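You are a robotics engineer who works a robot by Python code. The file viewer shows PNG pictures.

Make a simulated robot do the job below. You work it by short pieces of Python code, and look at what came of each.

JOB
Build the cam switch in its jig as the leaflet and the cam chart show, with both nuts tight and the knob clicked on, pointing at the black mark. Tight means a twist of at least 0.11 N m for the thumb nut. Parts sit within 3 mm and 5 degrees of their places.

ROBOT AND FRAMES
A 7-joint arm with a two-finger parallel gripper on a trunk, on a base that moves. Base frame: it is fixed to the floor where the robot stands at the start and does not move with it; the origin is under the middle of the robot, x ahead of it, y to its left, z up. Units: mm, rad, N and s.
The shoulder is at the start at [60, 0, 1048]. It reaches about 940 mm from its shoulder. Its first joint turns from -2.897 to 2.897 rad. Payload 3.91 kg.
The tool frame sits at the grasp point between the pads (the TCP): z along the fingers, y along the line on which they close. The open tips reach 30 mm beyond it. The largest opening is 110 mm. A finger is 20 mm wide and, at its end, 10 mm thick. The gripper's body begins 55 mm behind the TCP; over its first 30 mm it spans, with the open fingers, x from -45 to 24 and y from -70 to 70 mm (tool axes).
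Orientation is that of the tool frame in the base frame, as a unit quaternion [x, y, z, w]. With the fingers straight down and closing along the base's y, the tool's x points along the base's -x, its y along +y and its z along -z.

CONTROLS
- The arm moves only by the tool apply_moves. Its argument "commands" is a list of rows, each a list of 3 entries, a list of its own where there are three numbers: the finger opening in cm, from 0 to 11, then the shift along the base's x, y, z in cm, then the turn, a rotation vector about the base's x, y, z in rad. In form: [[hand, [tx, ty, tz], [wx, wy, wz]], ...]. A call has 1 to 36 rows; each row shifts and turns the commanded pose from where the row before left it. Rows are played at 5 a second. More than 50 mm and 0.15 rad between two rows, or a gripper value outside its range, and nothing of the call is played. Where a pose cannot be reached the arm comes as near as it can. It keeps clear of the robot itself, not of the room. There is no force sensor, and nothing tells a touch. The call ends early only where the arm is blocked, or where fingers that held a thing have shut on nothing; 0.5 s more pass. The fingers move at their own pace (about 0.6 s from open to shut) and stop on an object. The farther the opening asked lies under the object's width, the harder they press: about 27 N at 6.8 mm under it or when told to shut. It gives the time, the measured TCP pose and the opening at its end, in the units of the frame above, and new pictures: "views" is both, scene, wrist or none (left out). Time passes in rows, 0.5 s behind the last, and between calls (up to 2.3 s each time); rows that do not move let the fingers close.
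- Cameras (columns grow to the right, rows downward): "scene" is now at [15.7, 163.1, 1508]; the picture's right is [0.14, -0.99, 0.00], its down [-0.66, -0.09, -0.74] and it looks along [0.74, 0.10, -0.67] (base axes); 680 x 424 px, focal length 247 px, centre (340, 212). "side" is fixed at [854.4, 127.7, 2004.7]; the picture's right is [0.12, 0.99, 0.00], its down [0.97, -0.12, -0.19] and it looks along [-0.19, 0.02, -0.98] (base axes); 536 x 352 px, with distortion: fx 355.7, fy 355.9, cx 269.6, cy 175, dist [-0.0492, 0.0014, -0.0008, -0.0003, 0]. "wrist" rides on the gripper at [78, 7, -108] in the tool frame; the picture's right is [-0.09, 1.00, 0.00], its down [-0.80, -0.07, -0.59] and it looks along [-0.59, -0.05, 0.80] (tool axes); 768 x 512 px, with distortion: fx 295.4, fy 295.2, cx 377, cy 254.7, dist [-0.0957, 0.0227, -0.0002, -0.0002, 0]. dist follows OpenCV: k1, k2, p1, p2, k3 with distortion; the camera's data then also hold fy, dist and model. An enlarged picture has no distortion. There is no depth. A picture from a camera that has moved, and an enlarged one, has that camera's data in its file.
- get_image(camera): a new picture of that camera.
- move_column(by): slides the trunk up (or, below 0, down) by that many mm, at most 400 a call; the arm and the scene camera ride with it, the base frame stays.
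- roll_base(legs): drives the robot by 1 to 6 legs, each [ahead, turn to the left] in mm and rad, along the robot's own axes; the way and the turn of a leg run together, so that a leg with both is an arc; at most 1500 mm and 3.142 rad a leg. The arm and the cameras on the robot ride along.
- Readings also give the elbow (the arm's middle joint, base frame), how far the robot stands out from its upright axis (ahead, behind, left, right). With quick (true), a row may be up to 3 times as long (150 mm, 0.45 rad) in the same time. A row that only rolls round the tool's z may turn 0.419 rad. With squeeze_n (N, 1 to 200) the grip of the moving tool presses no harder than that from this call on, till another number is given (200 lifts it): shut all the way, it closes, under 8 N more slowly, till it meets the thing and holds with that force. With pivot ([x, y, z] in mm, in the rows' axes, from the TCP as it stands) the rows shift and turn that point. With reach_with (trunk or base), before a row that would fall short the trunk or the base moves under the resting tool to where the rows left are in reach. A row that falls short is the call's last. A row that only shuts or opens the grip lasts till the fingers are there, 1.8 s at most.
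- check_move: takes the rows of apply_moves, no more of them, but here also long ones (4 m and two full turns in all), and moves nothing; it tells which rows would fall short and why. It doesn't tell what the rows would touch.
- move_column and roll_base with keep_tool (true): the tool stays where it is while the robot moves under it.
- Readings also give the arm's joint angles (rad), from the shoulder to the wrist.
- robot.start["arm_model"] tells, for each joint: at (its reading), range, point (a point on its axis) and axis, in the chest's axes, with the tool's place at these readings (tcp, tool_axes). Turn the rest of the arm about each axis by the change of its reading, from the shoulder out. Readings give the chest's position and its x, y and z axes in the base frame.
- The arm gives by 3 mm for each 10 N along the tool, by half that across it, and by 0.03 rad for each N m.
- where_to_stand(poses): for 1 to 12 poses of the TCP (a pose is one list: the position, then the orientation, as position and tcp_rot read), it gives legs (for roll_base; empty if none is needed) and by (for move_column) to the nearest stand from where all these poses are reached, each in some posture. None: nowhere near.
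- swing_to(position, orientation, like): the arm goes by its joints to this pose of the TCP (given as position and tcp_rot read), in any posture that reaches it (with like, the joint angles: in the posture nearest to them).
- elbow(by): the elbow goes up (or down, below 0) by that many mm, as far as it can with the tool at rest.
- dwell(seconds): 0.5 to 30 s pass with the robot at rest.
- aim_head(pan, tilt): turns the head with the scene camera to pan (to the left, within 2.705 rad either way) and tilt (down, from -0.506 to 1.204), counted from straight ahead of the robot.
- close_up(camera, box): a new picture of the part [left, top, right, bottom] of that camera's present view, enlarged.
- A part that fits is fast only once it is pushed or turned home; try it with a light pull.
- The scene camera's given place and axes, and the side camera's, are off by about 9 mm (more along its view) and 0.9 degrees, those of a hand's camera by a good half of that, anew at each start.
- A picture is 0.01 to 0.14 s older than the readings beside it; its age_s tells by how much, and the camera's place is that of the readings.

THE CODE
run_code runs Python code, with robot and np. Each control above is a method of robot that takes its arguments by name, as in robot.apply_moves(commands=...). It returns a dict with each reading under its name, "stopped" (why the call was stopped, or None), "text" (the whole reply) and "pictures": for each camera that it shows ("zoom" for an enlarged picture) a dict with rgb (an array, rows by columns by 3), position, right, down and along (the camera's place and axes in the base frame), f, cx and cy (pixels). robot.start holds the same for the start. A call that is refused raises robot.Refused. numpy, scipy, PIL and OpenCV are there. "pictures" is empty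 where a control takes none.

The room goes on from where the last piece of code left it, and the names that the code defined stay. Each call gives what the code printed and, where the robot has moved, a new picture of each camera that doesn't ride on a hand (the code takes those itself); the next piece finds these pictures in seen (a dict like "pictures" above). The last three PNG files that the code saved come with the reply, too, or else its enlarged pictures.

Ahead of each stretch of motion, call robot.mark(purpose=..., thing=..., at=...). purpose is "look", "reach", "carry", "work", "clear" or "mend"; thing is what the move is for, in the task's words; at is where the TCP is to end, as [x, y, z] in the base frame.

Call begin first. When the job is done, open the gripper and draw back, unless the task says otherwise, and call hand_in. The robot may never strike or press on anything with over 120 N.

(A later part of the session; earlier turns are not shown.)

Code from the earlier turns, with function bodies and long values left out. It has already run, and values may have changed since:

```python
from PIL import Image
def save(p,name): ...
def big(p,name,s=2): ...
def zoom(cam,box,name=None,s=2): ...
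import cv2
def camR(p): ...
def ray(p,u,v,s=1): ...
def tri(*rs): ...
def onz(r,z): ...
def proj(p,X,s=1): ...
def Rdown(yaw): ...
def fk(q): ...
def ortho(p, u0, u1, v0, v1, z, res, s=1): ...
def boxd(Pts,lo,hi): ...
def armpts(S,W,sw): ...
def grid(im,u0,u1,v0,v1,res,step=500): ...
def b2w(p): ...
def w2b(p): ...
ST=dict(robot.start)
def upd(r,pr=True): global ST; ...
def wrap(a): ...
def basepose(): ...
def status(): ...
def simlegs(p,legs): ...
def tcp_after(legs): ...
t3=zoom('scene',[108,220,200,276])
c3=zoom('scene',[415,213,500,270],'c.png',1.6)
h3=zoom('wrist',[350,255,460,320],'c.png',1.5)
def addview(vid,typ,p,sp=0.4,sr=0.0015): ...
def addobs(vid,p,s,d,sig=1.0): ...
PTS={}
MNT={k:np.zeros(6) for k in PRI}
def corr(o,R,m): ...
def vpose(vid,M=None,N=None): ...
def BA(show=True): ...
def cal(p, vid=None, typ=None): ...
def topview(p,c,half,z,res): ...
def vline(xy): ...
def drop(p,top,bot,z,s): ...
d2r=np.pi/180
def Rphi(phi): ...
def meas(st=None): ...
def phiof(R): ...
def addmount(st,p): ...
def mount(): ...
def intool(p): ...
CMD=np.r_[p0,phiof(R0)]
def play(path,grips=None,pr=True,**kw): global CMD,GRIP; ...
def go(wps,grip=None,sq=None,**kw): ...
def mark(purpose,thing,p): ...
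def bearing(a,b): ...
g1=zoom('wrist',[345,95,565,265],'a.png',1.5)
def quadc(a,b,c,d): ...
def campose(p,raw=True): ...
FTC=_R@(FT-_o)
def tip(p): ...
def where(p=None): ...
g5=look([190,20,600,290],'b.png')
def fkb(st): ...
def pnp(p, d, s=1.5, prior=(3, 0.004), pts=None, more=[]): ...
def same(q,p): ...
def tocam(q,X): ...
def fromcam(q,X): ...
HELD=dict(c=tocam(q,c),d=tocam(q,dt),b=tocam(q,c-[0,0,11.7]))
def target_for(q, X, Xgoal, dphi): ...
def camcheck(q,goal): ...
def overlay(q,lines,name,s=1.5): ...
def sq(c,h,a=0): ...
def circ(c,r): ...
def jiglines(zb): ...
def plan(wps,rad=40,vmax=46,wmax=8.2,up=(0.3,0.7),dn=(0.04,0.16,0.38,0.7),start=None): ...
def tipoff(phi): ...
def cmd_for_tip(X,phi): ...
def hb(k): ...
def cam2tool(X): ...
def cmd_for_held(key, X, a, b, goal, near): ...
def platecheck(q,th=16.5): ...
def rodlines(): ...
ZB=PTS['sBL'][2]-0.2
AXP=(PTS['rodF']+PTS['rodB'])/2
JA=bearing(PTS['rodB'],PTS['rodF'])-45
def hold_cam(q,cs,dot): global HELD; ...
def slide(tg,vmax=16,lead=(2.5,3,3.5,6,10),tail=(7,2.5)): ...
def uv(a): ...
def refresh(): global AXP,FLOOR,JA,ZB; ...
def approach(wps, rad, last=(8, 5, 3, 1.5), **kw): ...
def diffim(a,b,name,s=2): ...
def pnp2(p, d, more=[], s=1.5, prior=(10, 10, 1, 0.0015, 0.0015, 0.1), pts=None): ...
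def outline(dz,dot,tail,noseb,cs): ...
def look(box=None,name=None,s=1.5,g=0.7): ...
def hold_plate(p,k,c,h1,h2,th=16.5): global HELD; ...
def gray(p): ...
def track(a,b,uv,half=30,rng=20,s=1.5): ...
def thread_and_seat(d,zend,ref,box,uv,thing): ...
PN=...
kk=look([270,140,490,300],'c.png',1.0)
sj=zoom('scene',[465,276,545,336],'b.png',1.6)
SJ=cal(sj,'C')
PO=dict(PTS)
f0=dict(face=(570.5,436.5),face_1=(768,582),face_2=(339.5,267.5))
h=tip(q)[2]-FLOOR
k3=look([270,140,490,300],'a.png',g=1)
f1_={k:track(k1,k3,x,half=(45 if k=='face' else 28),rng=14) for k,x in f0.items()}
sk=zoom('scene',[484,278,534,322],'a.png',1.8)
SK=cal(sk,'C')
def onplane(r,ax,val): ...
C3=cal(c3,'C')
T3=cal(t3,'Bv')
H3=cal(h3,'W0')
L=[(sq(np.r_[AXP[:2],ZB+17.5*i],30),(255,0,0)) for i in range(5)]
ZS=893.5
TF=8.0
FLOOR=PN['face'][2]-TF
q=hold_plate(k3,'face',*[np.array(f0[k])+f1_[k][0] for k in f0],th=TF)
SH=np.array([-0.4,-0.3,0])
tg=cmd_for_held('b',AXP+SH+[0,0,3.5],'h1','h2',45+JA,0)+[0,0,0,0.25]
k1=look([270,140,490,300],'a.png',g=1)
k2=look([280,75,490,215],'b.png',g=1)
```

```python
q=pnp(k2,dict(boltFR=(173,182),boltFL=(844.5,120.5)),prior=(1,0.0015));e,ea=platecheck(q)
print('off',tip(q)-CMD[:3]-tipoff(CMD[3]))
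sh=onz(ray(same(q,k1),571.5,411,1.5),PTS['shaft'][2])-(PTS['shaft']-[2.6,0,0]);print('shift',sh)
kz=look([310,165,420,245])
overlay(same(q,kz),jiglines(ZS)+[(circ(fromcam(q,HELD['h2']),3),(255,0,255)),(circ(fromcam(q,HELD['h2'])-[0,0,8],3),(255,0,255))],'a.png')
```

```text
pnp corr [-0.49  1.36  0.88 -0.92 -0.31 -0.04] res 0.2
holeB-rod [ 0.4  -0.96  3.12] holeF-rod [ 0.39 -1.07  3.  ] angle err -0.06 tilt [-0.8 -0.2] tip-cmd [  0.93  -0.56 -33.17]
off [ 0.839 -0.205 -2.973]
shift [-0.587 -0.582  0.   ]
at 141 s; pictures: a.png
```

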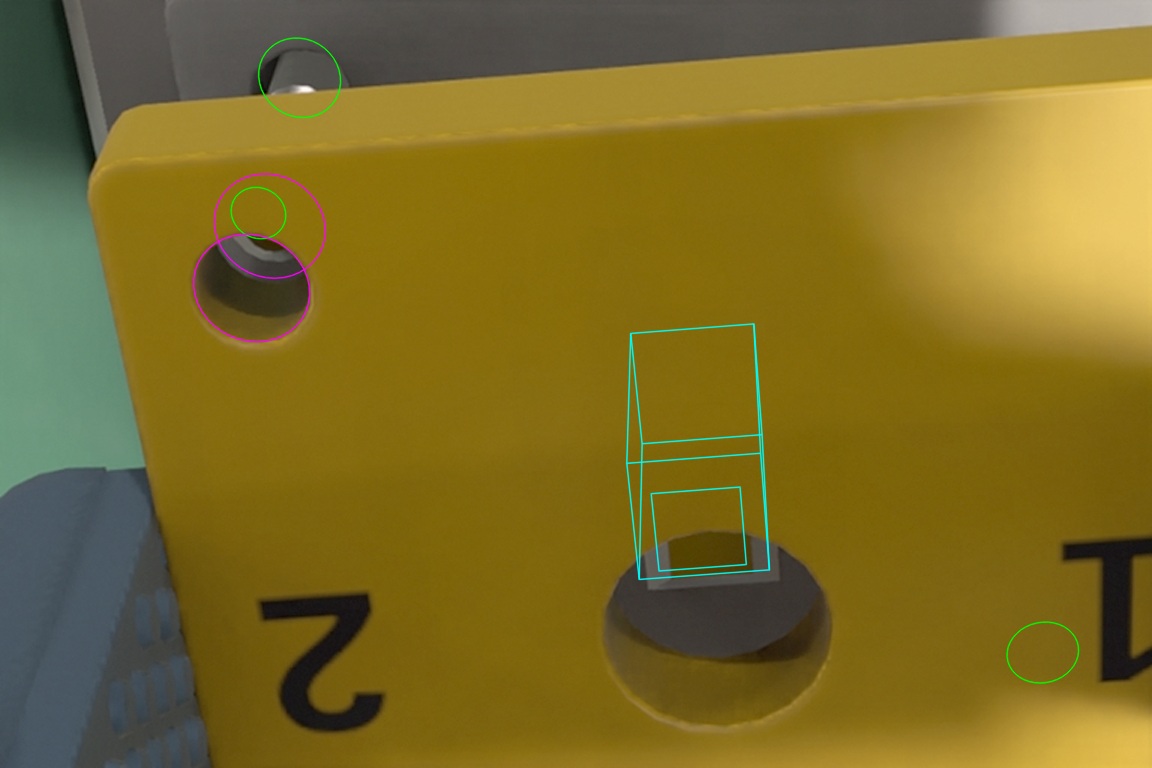

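```python
OFF=np.array([0,0,-2.5])
zend=cmd_for_held('b',np.r_[AXP[:2],ZS+0.3],'h1','h2',45+JA,0)[2];print(zend)
thread_and_seat([-0.8,0.3],zend,k1,[270,140,490,300],(590,615),'yellow face plate')
k1=look([270,140,490,300],'a.png',g=1);addmount(ST,k1);where(k1)
```

```text
930.3095664385035
rows 5 t=142.6 cmd [933.11 -56.71 942.29   0.33] meas-cmd [ 1.71  0.43 -0.89] rot(mrad) [-0.4 -2.  -6.7] open 58.9 q [0.148, 0.428, -0.541, 2.056, 0.323, 0.744, -0.911] chest [1345.6 -308.6 1048.5]
slip [ 0.041 -0.001] 0.9663826823234558 dz -1.9325271748555224
rows 4 t=143.8 cmd [933.11 -56.71 930.31   0.33] meas-cmd [ 1.84  0.71 -3.01] rot(mrad) [-0.4 -2.  -8.6] open 58.9 q [0.162, 0.45, -0.525, 2.066, 0.342, 0.709, -0.925] chest [1345.6 -308.3 1048.4]
cam-tcp [934.09 -56.39 928.78] -cmd [ 0.98  0.32 -1.53] rot [-0.6 -0.6 -6.5] tip [934.18 -56.78 898.62]
at 144 s; pictures: scene, side, a.png
```

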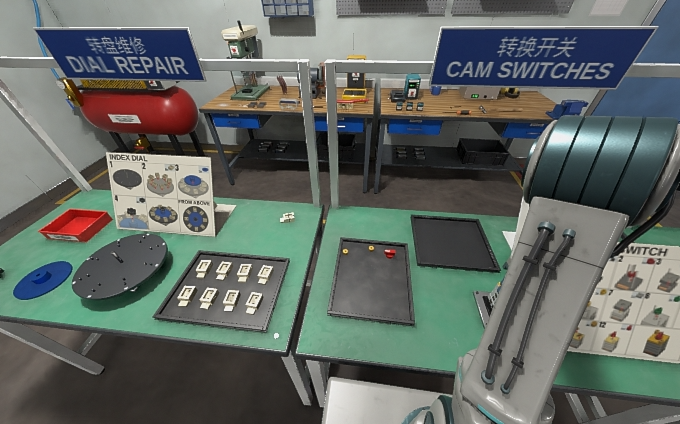

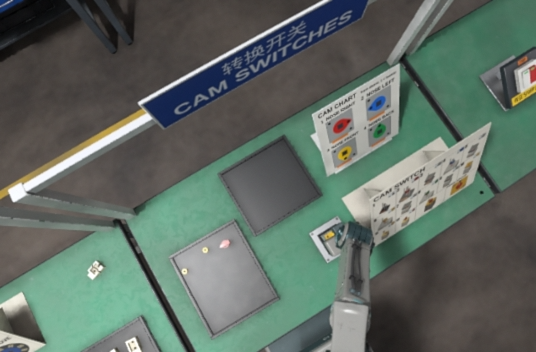

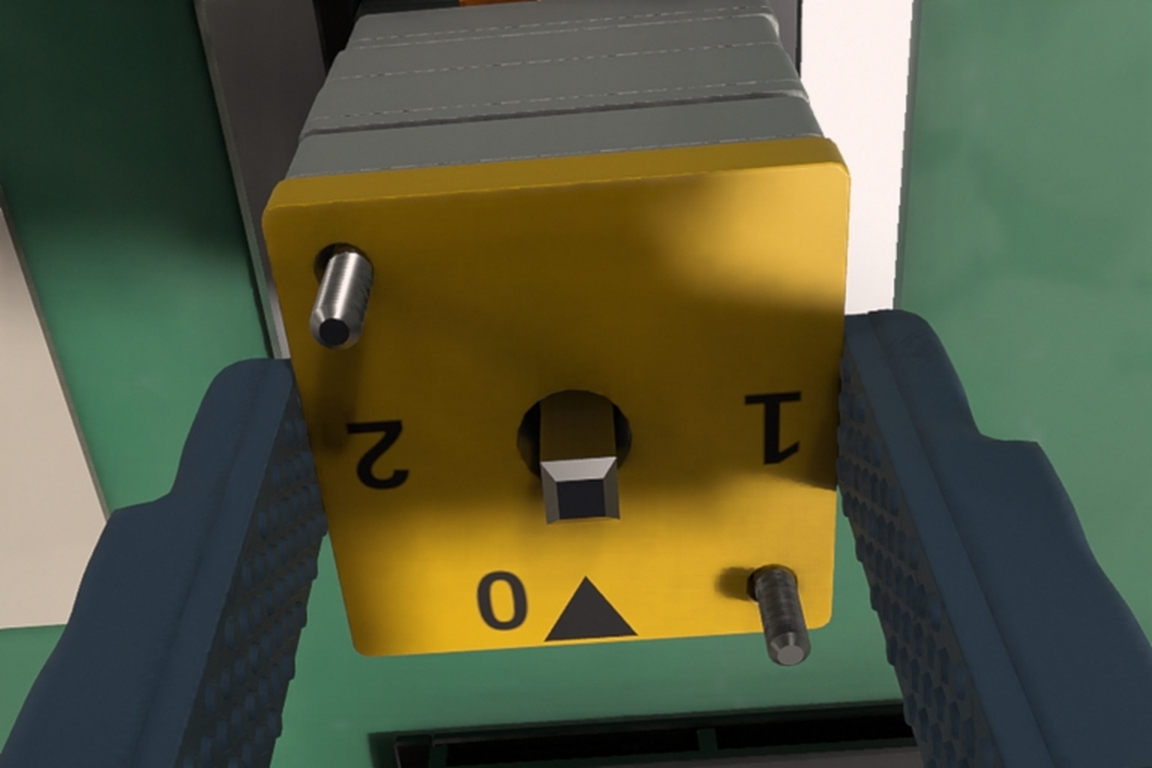

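```python
mark('clear','yellow face plate',CMD)
play([CMD+[0,0,-0.8,0],CMD+[0,0,-0.8,0]],[0,70])
kk=look([270,140,490,300],'c.png',g=1);kk2=look([280,75,490,215])
def facets(q,vs,z,s=1.5):
    P=np.array([onz(ray(q,*x,s),z) for x in vs]);c=P.mean(0);a=np.arctan2(P[:,1]-c[1],P[:,0]-c[0])
    return (np.angle(np.exp(12j*a).mean())/12/d2r+15)%30,np.linalg.norm(P-c,axis=1).mean(),c
fa=facets(cal(g1,'W1'),[(919,57),(965,62),(993,87),(997,125),(982,168),(948,202),(908,217),(872,214),(848,189),(843,153),(855,109),(885,72)],PTS['nut1'][2]);print(fa)
ph=fa[0]-0.3+0.3;ph+=30*np.round((45-ph)/30)
OFF=np.array([0.6,-0.2,-2.3])
tg=cmd_for_tip([*PN['nut1'][:2],FLOOR+4.5],ph);print(tg)
mark('reach','thumb nut',tg)
top=np.r_[CMD[:2],985,CMD[3]]
path=approach([top,tg+[10,20,85,-3],tg+[0,0,45,0],tg],rad=[22,50,20],last=(7,3,1))
play(path,[70 if (x[2]<965 and x[1]>-90) else 30 for x in path])
k1=look([310,170,450,280],'a.png',g=1);addmount(ST,k1);where(k1)
hs=zoom('side',[175,225,255,285]);hc=zoom('scene',[340,205,420,265])
big(dict(rgb=np.hstack([np.pad(hs['rgb'],((0,73),(0,0),(0,0))),hc['rgb']])),'b.png',1)
```

```text
rows 2 t=144.7 cmd [933.11 -56.71 929.51   0.33] meas-cmd [ 1.63  0.25 -2.71] rot(mrad) [-0.4 -2.  -8.6] open 69.7 q [0.162, 0.452, -0.525, 2.066, 0.342, 0.709, -0.925] chest [1345.9 -308.4 1048.4]
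(np.float64(26.443532597214265), np.float64(9.250164278797643), array([ 747.921, -432.021,  816.373]))
[ 744.231 -432.928  838.097   56.444]
rows 17 t=148.5 cmd [ 744.23 -432.93  838.1    56.44] meas-cmd [ 0.46 -0.09 -1.5 ] rot(mrad) [ 0.   0.  -6.8] open 30.0 q [-0.372, 0.815, -0.173, 1.632, 0.188, 0.714, -0.888] chest [1345.6 -308.5 1048.5]
cam-tcp [ 744.1  -431.99  836.32] -cmd [-0.13  0.93 -1.78] rot [ 1.9 -2.1 -8. ] tip [ 744.49 -432.06  806.15]
at 148 s; pictures: scene, side, c.png, a.png, b.png
```

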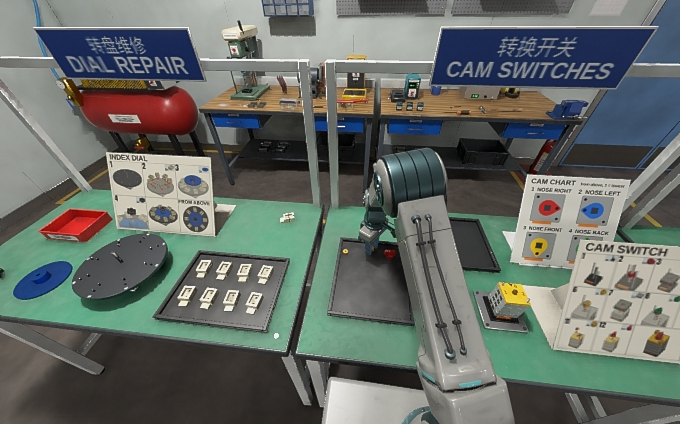

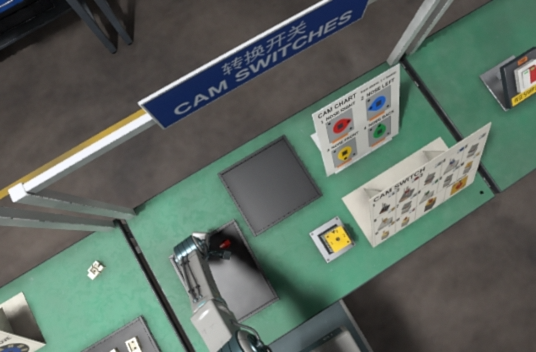

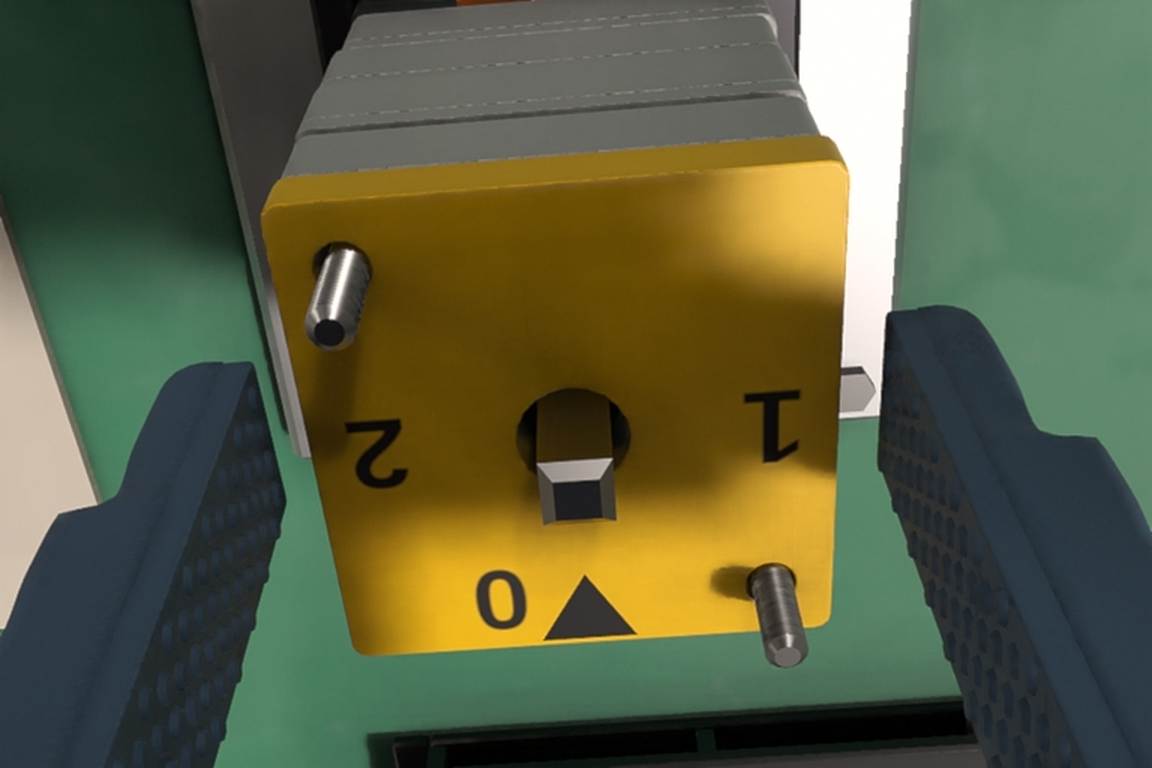

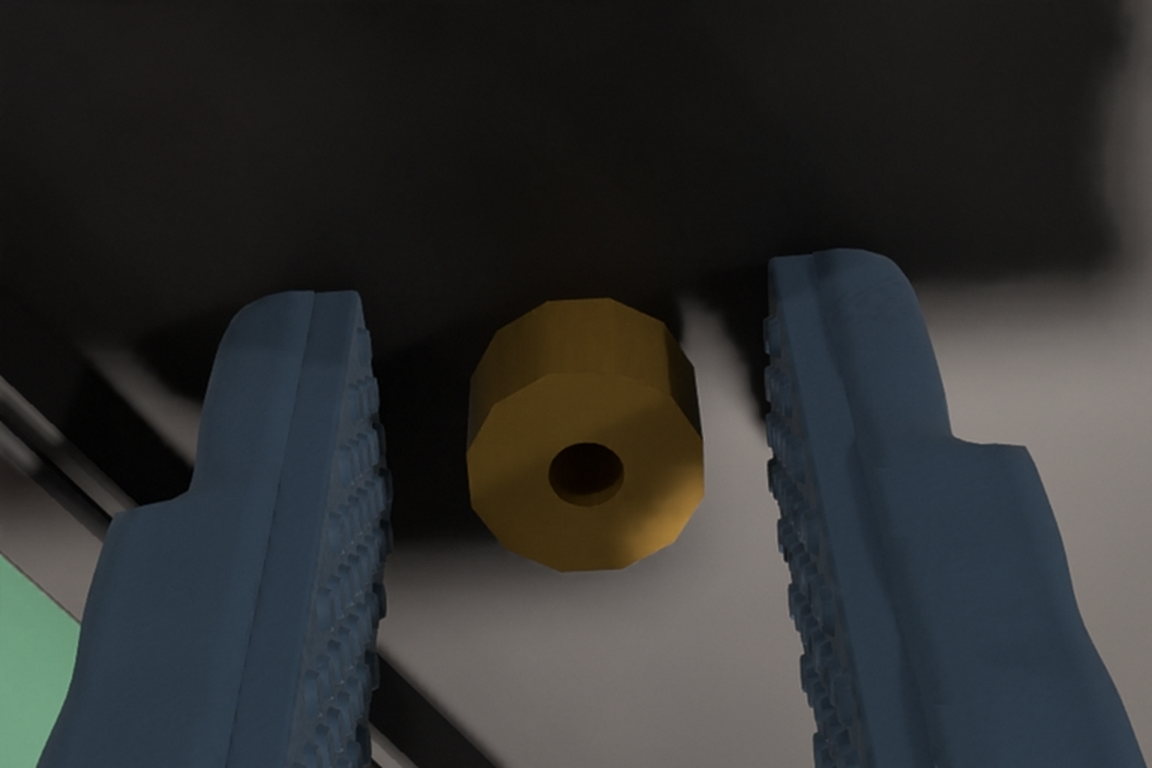

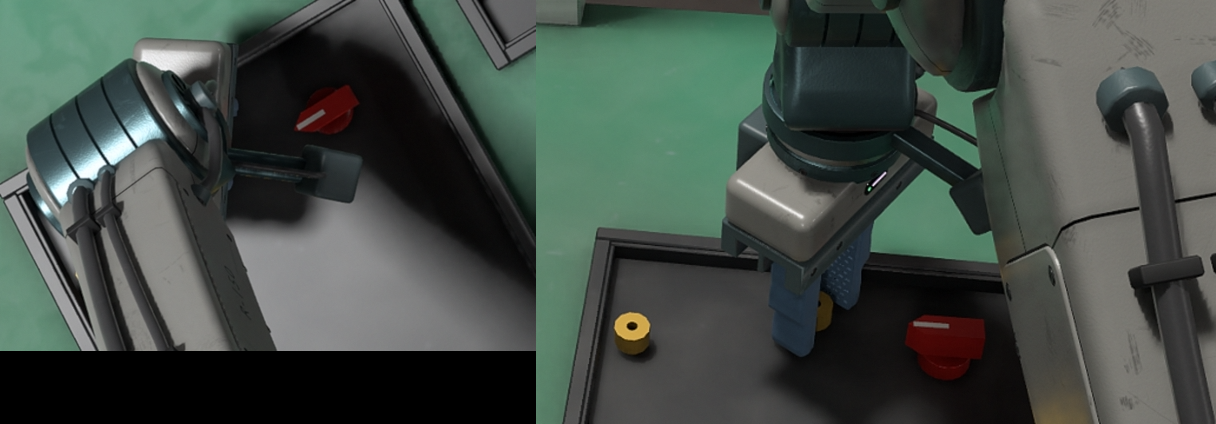

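```python
HS=cal(hs,'D');t0,R0=campose(k1)
for x,z in (((361,155),952),((353,203),952),((138,40),935),((236,43),900)): print('hand pt',R0.T@(onz(ray(HS,*x),z)-t0))
def nutfit(p,vs,hole=None):
    # top face of the nut in tool axes, from its known size
    T=intool(p);best=None
    for z in np.arange(10,30,0.05):
        P=np.array([onz(ray(T,*x,1.5),z) for x in vs])[:,:2]
        if hole is not None: c=onz(ray(T,*hole,1.5),z)[:2]
        else: c=P.mean(0)
        r=np.linalg.norm(P-c,axis=1).mean()
        if best is None or abs(r-9.25)<best[0]:
            a=np.arctan2(P[:,1]-c[1],P[:,0]-c[0]);best=(abs(r-9.25),np.r_[c,z],(np.angle(np.exp(12j*a).mean())/12/d2r+30)%30-15)
    return best[1:]
vs=[(550,373),(614,373),(668,394),(703,440),(704,494),(677,540),(624,569),(563,572),(507,550),(471,508),(467,455),(496,404)]
print(nutfit(k1,vs),nutfit(k1,vs,(586,475)),cam2tool(FTC))
q=pnp(kk2,dict(boltFR=tuple(proj(cal(kk2,typ='wrist'),PTS['boltFR'],1.5)[0])),prior=(1,0.0015))
q=pnp(kk,dict(rodF=(328.5,332.5),rodB=(787,656),shaft=quadc((553,483),(599,480),(601,517),(555,520))),prior=(1.5,0.0015))
print('face top',tri(vline(AXP),ray(q,573,436.5,1.5)))
mark('reach','thumb nut',CMD)
play([CMD],[0])
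k3=look([310,170,450,280],'a.png',g=0.8);addmount(ST,k3);where(k3)
sj=zoom('scene',[465,276,545,336],'b.png',1.6)
```

```text
hand pt [  99.325   -1.822 -115.414]
hand pt [  96.871   21.767 -115.405]
hand pt [-21.256 -53.793 -98.777]
hand pt [ 23.158 -55.139 -63.657]
(array([-2.992,  1.155, 21.9  ]), np.float64(1.0355229383420266)) (array([-3.033,  1.077, 21.9  ]), np.float64(1.0340205878221163)) [ 0.084  0.344 30.165]
 pnp corr [0. 0. 0. 0. 0. 0.] res 0.0
 pnp corr [-0.77 -1.45  0.19  0.24 -0.15 -0.01] res 0.2
face top (array([933.438, -56.409, 899.706]), [0.1, 0.1])
rows 1 t=149.0 cmd [ 744.23 -432.93  838.1    56.44] meas-cmd [ 0.56 -0.35 -1.5 ] rot(mrad) [ 2.5 -1.4 -6.8] open 16.1 q [-0.372, 0.815, -0.173, 1.63, 0.188, 0.714, -0.888] chest [1345.6 -308.5 1048.5]
cam-tcp [ 744.12 -432.22  836.21] -cmd [-0.11  0.71 -1.88] rot [ 2.1 -2.  -7.8] tip [ 744.5  -432.25  806.04]
at 149 s; pictures: scene, side, a.png, b.png
```

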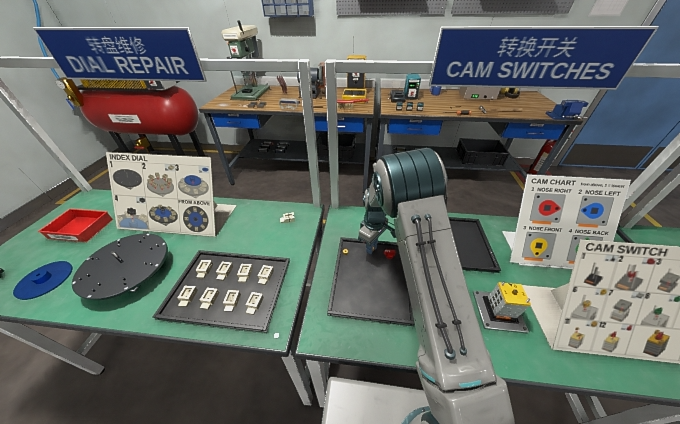

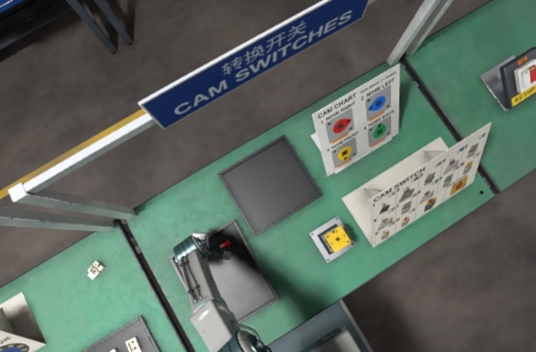

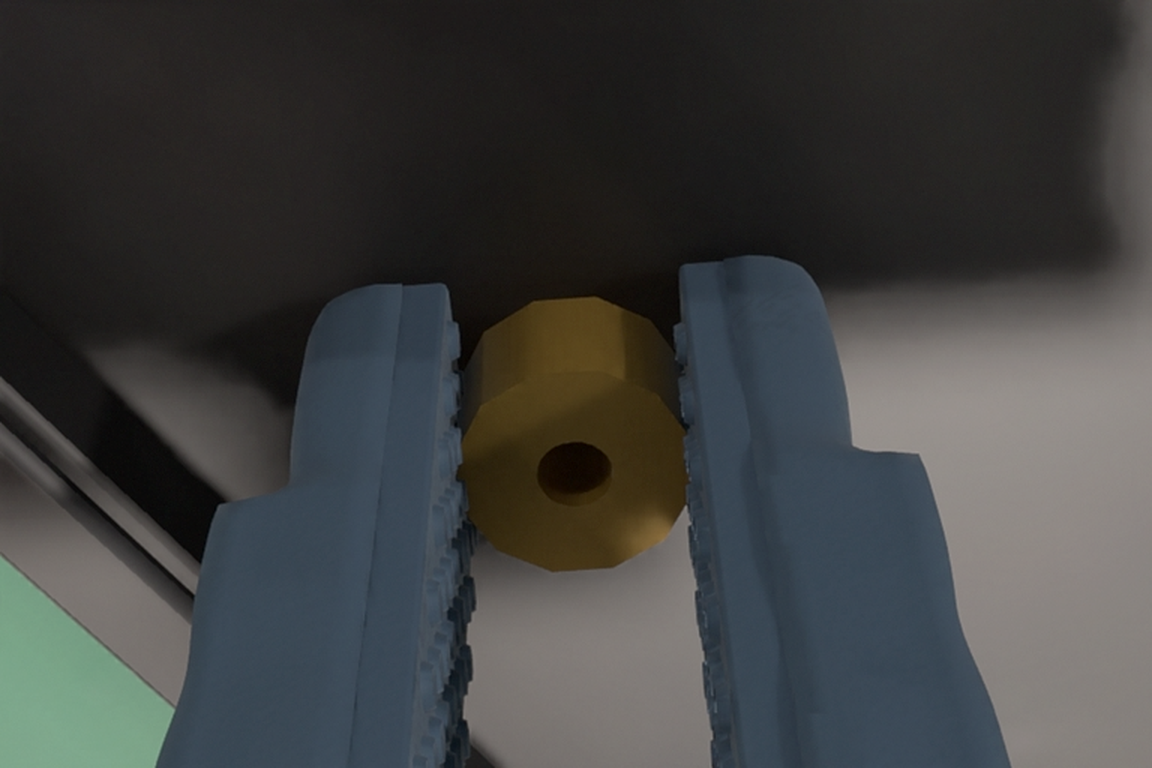

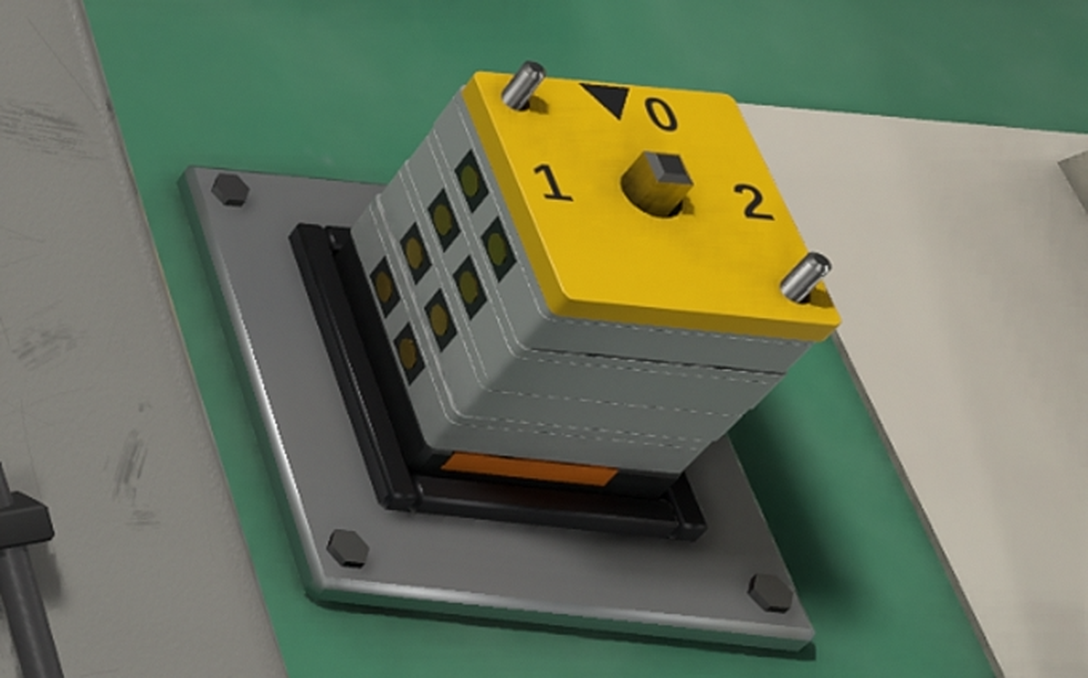

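```python
k4=look([300,0,720,290],'b.png',g=0.7)
W1q=cal(g1,'W1');W2q=cal(g5,'W2')
def poly(c,r,a0): t=(a0+15+30*np.arange(13))*d2r;return np.array(c)+np.c_[r*np.cos(t),r*np.sin(t),0*t]
ims=[]
def tv(q,c,z,r,a0,half=12,res=0.05):
    im=topview(q,c,half,z,res)[:480,:480].copy();im=(255*(im/255.)**0.7).astype(np.uint8)
    P=poly([0,0,0],r,a0)
    for x in P: cv2.circle(im,(int(round((x[1]+half)/res)),int(round((x[0]+half)/res))),2,(255,0,255),-1)
    return im
T=intool(k1)
ims=[tv(W1q,PO['nut1'],PO['nut1'][2],9.25,26.4),tv(W2q,PO['nut1'],PO['nut1'][2],9.25,26.4),tv(T,[-3.0,1.1],21.9,9.25,1.0)]
Image.fromarray(np.hstack(ims)).save('a.png')
```

```text
at 149 s; pictures: b.png, a.png
```

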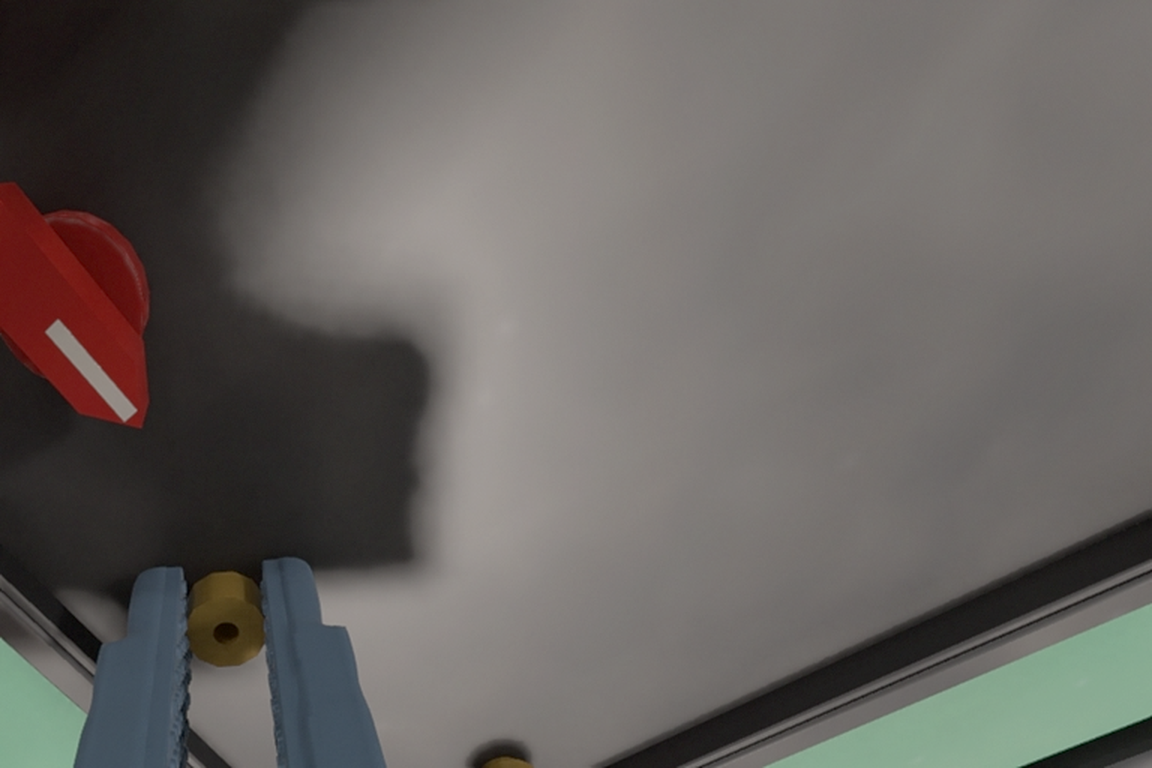

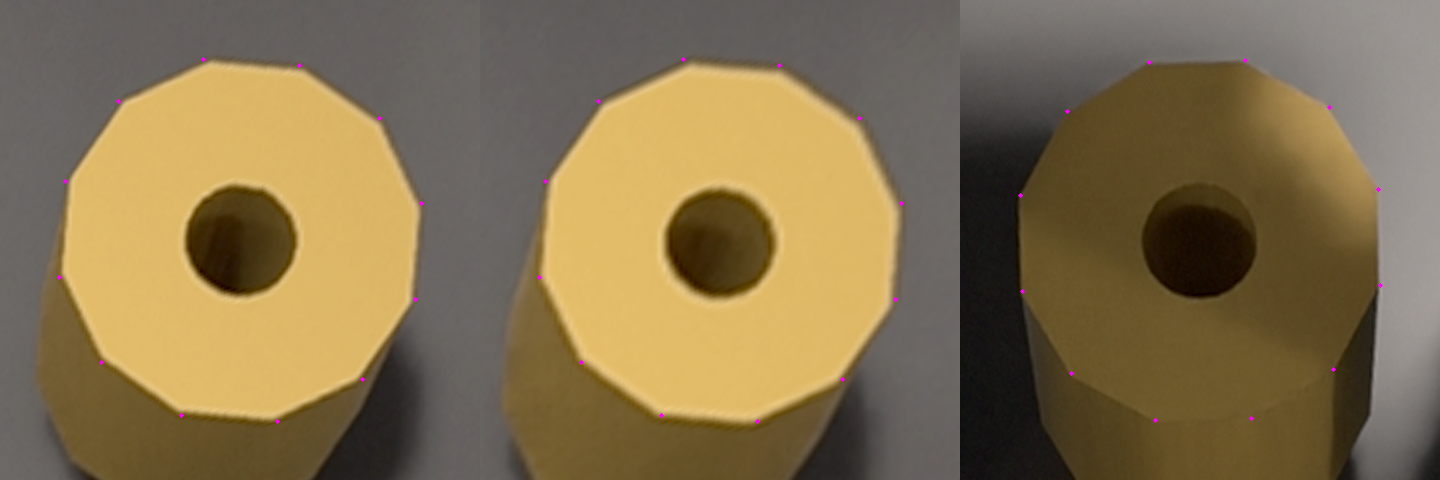

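```python
q=pnp(k4,dict(kn1=(131,416.5),kn2=(52,325)),more=[(k1,dict(nut1=(586,475)))],prior=(1,0.0015))
zt=PN['nut1'][2];c=onz(ray(same(q,k3),574.5,474,1.5),zt)
print(cam2tool(tocam(q,c)))
RN=9.11
def tool2cam(X):
    o,R=corr(*mount(),MNT['wrist']);return R@(np.array(X)-o)
def hold_nut(p,hole,z):
    global HELD
    c=onz(ray(intool(p),*hole,1.5),z);HELD=dict(c=tool2cam(c),b=tool2cam(c+[0,0,15.2]),d=tool2cam(c+[10,0,0]));print('nut in tool',c)
hold_nut(k3,(574.5,474),(19.9+cam2tool(tocam(q,c))[2])/2)
OFF=np.array([0.6,0.3,-2.5]);SH=np.array([-0.2,0.1,0])
tg=cmd_for_held('b',PTS['rodB']+SH+[0,0,3.5],'c','d',100,100);print(tg)
mark('carry','thumb nut',tg)
play(approach([CMD+[0,0,75,0],tg+[-25,-70,42,-4],tg+[0,0,42,0],tg],rad=[35,30,25]))
k1=look([310,170,450,280],'a.png',g=0.8);addmount(ST,k1);where(k1)
k2=look([300,90,560,280],'b.png',g=0.8);print(ST['text'])
k5=zoom('scene',[485,262,535,302],'c.png',1.6)
```

```text
pnp corr [ 0.16 -1.02  1.2   0.69  0.41 -0.61] res 1.0
[-0.501  0.316 18.216]
nut in tool [-1.038  0.287 19.058]
[909.574 -78.274 954.537 100.   ]
rows 17 t=152.8 cmd [909.57 -78.27 954.54 100.  ] meas-cmd [ 2.32 -0.13 -3.34] rot(mrad) [ 4.7  3.7 -6.9] open 16.1 q [0.361, 0.375, -0.199, 2.026, 0.106, 0.744, -2.384] chest [1345.8 -308.4 1048.9]
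cam-tcp [910.96 -78.02 952.52] -cmd [ 1.39  0.25 -2.02] rot [ 2.2  5.5 -6.5] tip [911.07 -77.8  922.37]
time_s: 152.8
position: [863.4, 303.7, 951.2]
tcp_rot: [0.47, 0.882, 0.0, -0.003]
opening: 16.1
joint angles: [0.361, 0.375, -0.199, 2.026, 0.106, 0.744, -2.384]
elbow: [1124.4, 251.4, 1388.4]
joints allow a turn about the tool's z of: [6.283, -1.745]
trunk travel left (down, up): [-493.0, 117.0]
robot x, y, heading: [1353.8, 272.8, -2.737]
stands out: [498.0, 253.0, 258.0, 322.0]
chest position: [1353.5, 272.6, 1048.9]
chest axes: [[-0.9197, -0.3927, 0.0], [0.3927, -0.9197, 0.0], [0.0, 0.0, 1.0]]
head pan, tilt: [0.14, 0.733]
at 153 s; pictures: scene, side, a.png, b.png, c.png
```

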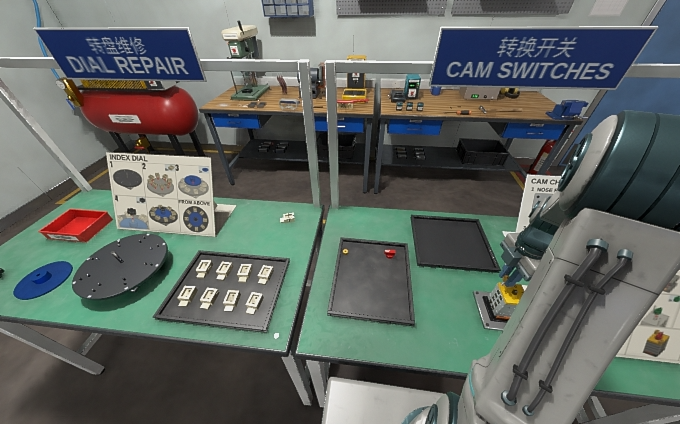

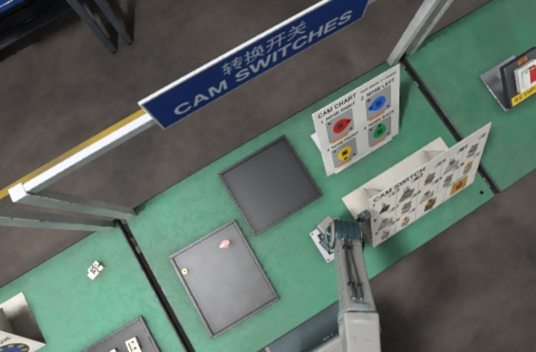

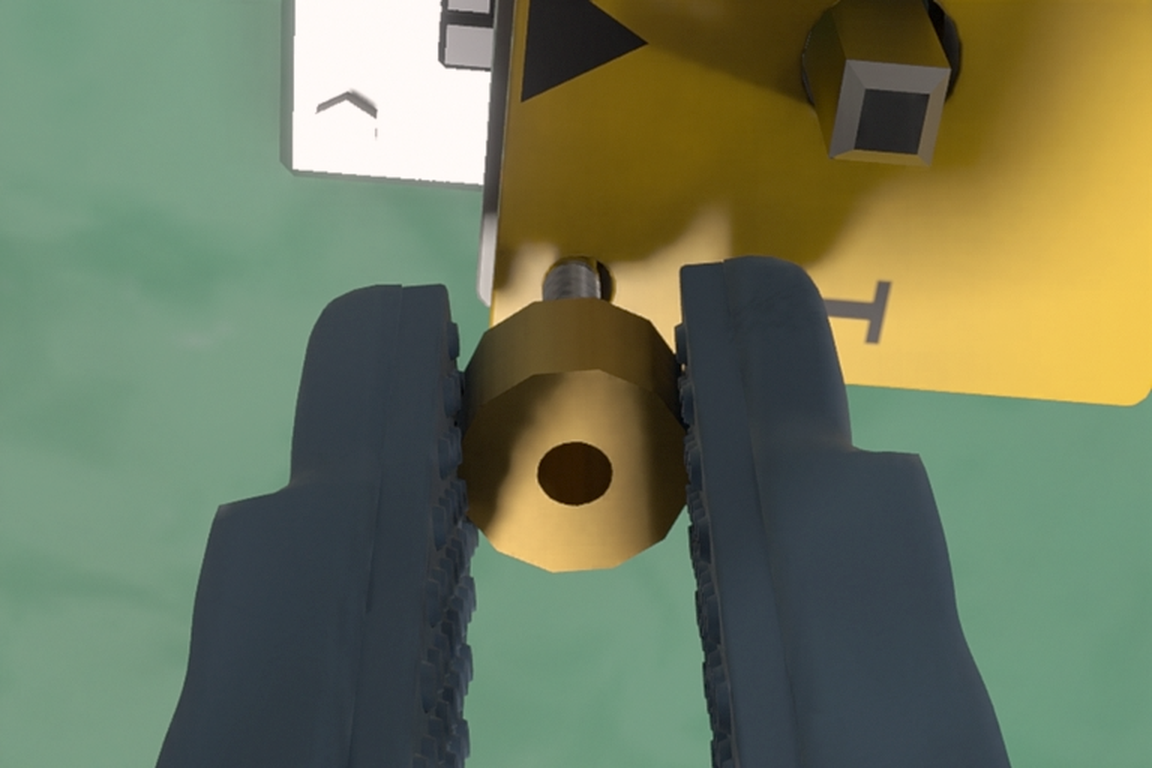

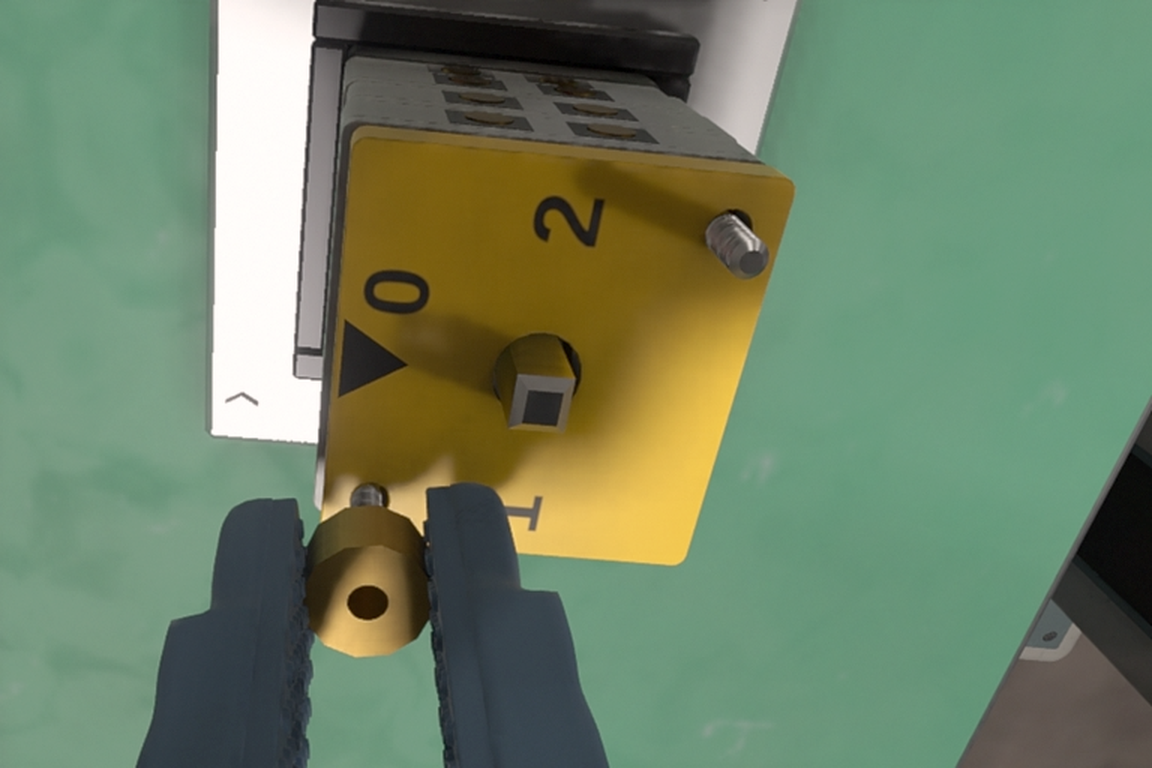

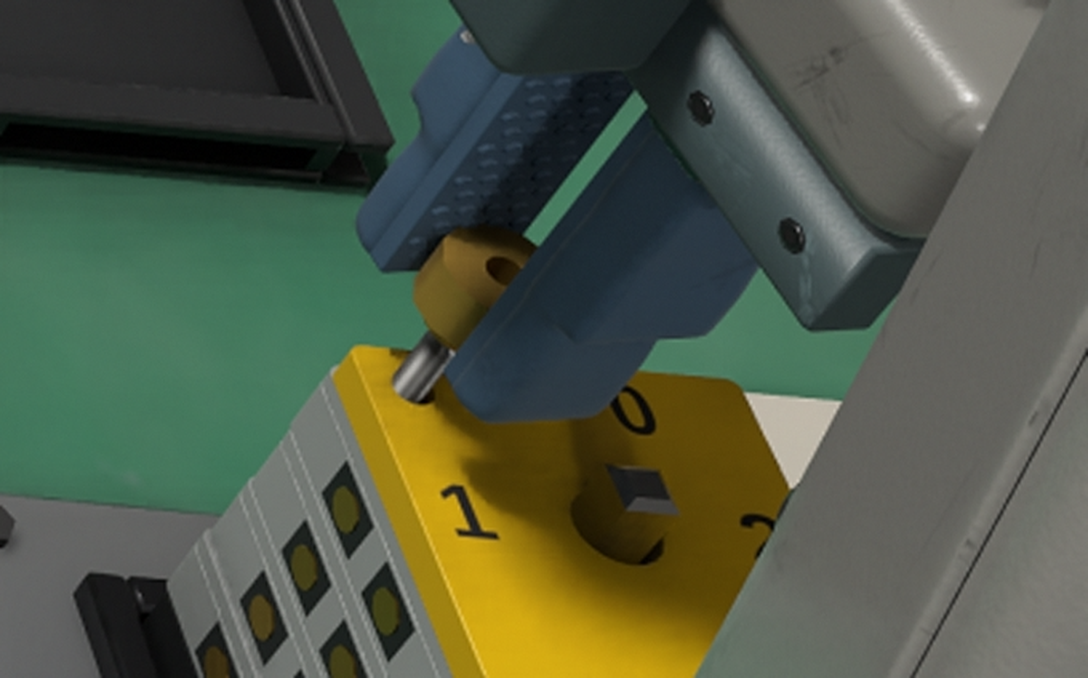

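```python
ZF=901.0
PTS['rodB1']=np.r_[PTS['rodB'][:2],ZF];PTS['rodF1']=np.r_[PTS['rodF'][:2],ZF]
q=pnp(k1,dict(shaft=quadc((865,89),(929,94),(917,155),(855,150))),more=[(k2,dict(rodF=(751.5,262)))],prior=(1,0.0015))
def scal(p,uv,s=1.6,key='shaft'):
    # scene picture re-centred on a known point
    Q=cal(p,'C');d=(np.array(uv)-proj(Q,PTS[key],s)[0])/s;Q['cx']+=d[0];Q['cy']+=d[1];print(' scene recentre',d.round(1));return Q
K5=scal(k5,(646,481.5))
X,r_=tri(ray(q,574.5,473.5,1.5),ray(K5,505,271.5,1.6));print('top-rod',X-PTS['rodB'],r_,'in tool',cam2tool(tocam(q,X)))
print('model',fromcam(q,HELD['c'])-PTS['rodB'],fromcam(q,HELD['b'])-PTS['rodB'],'off',tip(q)-CMD[:3]-tipoff(CMD[3]))
L=jiglines(ZF)+[(poly(fromcam(q,HELD[k]),RN,10),(255,0,255)) for k in 'cb']+[(circ(fromcam(q,HELD['c']),2.8),(255,0,255))]
overlay(q,L,'a.png');overlay(K5,L,'b.png',3.2);Image.open('b.png').crop((650,350,1500,1200)).save('b.png')
```

```text
pnp corr [-0.49 -1.17 -0.5   0.37 -0.05 -0.37] res 0.6
 scene recentre [-0.2 -1.1]
top-rod [-0.015  1.476 18.866] [0.2, 0.2] in tool [-0.915  0.423 19.061]
model [-0.15   1.339 18.898] [-0.237  1.377  3.698] off [ 0.615  1.561 -2.326]
at 153 s; pictures: a.png, b.png
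```

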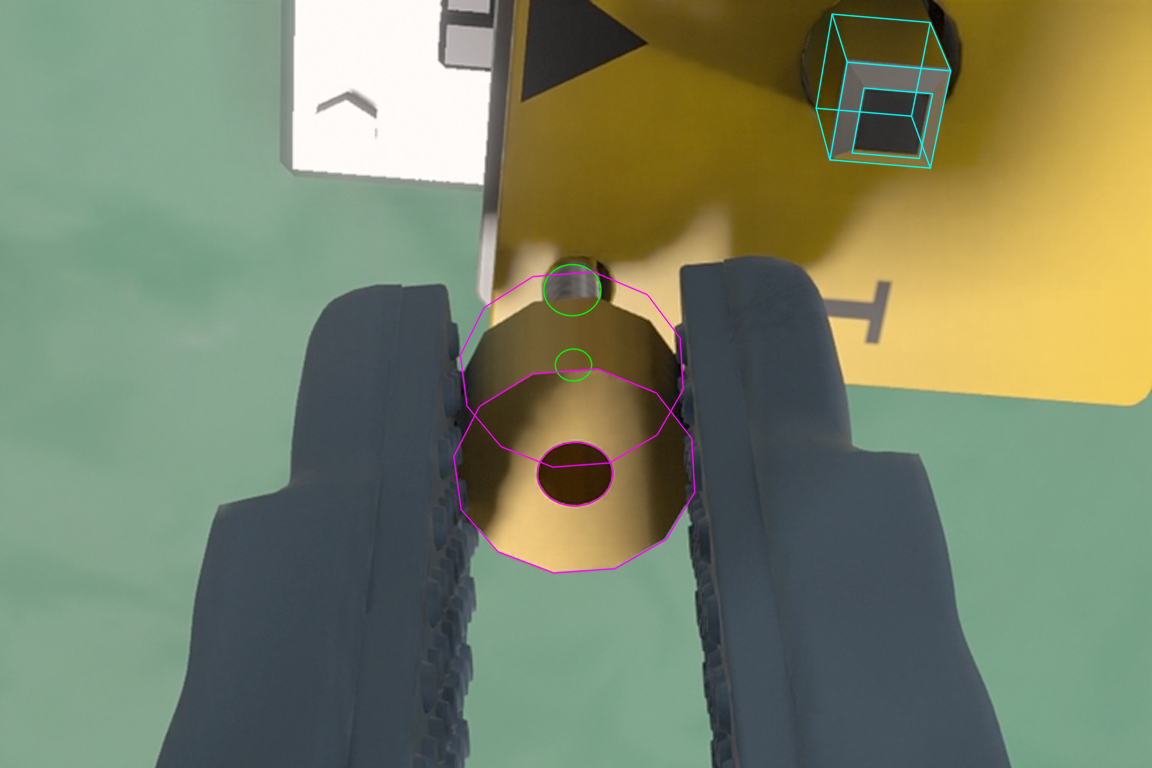

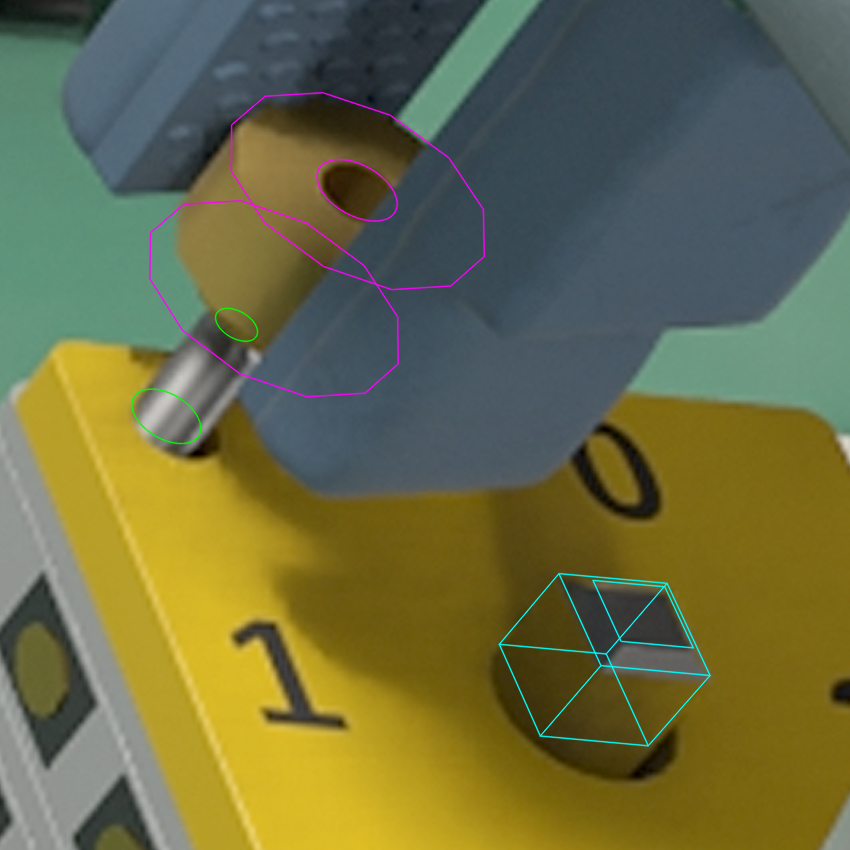

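```python
ZF=899.9
tg=CMD+[0.15,-1.15,-8.5,0]
mark('carry','thumb nut',tg)
play([CMD+[0.15,-1.15,-z,0] for z in(1,2.5,4.5,6.5,8.5)])
k1=look([310,170,450,280],'a.png',g=0.8);addmount(ST,k1);where(k1)
k2=look([300,90,560,280],'b.png',g=0.8)
k5=zoom('scene',[485,262,535,302],'c.png',1.6)
```

```text
rows 5 t=154.2 cmd [909.72 -79.42 946.04 100.  ] meas-cmd [ 2.4   0.81 -2.54] rot(mrad) [ 1.9  4.  -4.2] open 16.1 q [0.363, 0.387, -0.194, 2.039, 0.11, 0.721, -2.386] chest [1345.6 -308.4 1048.9]
cam-tcp [912.16 -80.04 944.46] -cmd [ 2.43 -0.62 -1.58] rot [ 1.5  3.9 -5.8] tip [912.32 -79.87 914.33]
at 154 s; pictures: scene, side, a.png, b.png, c.png
```

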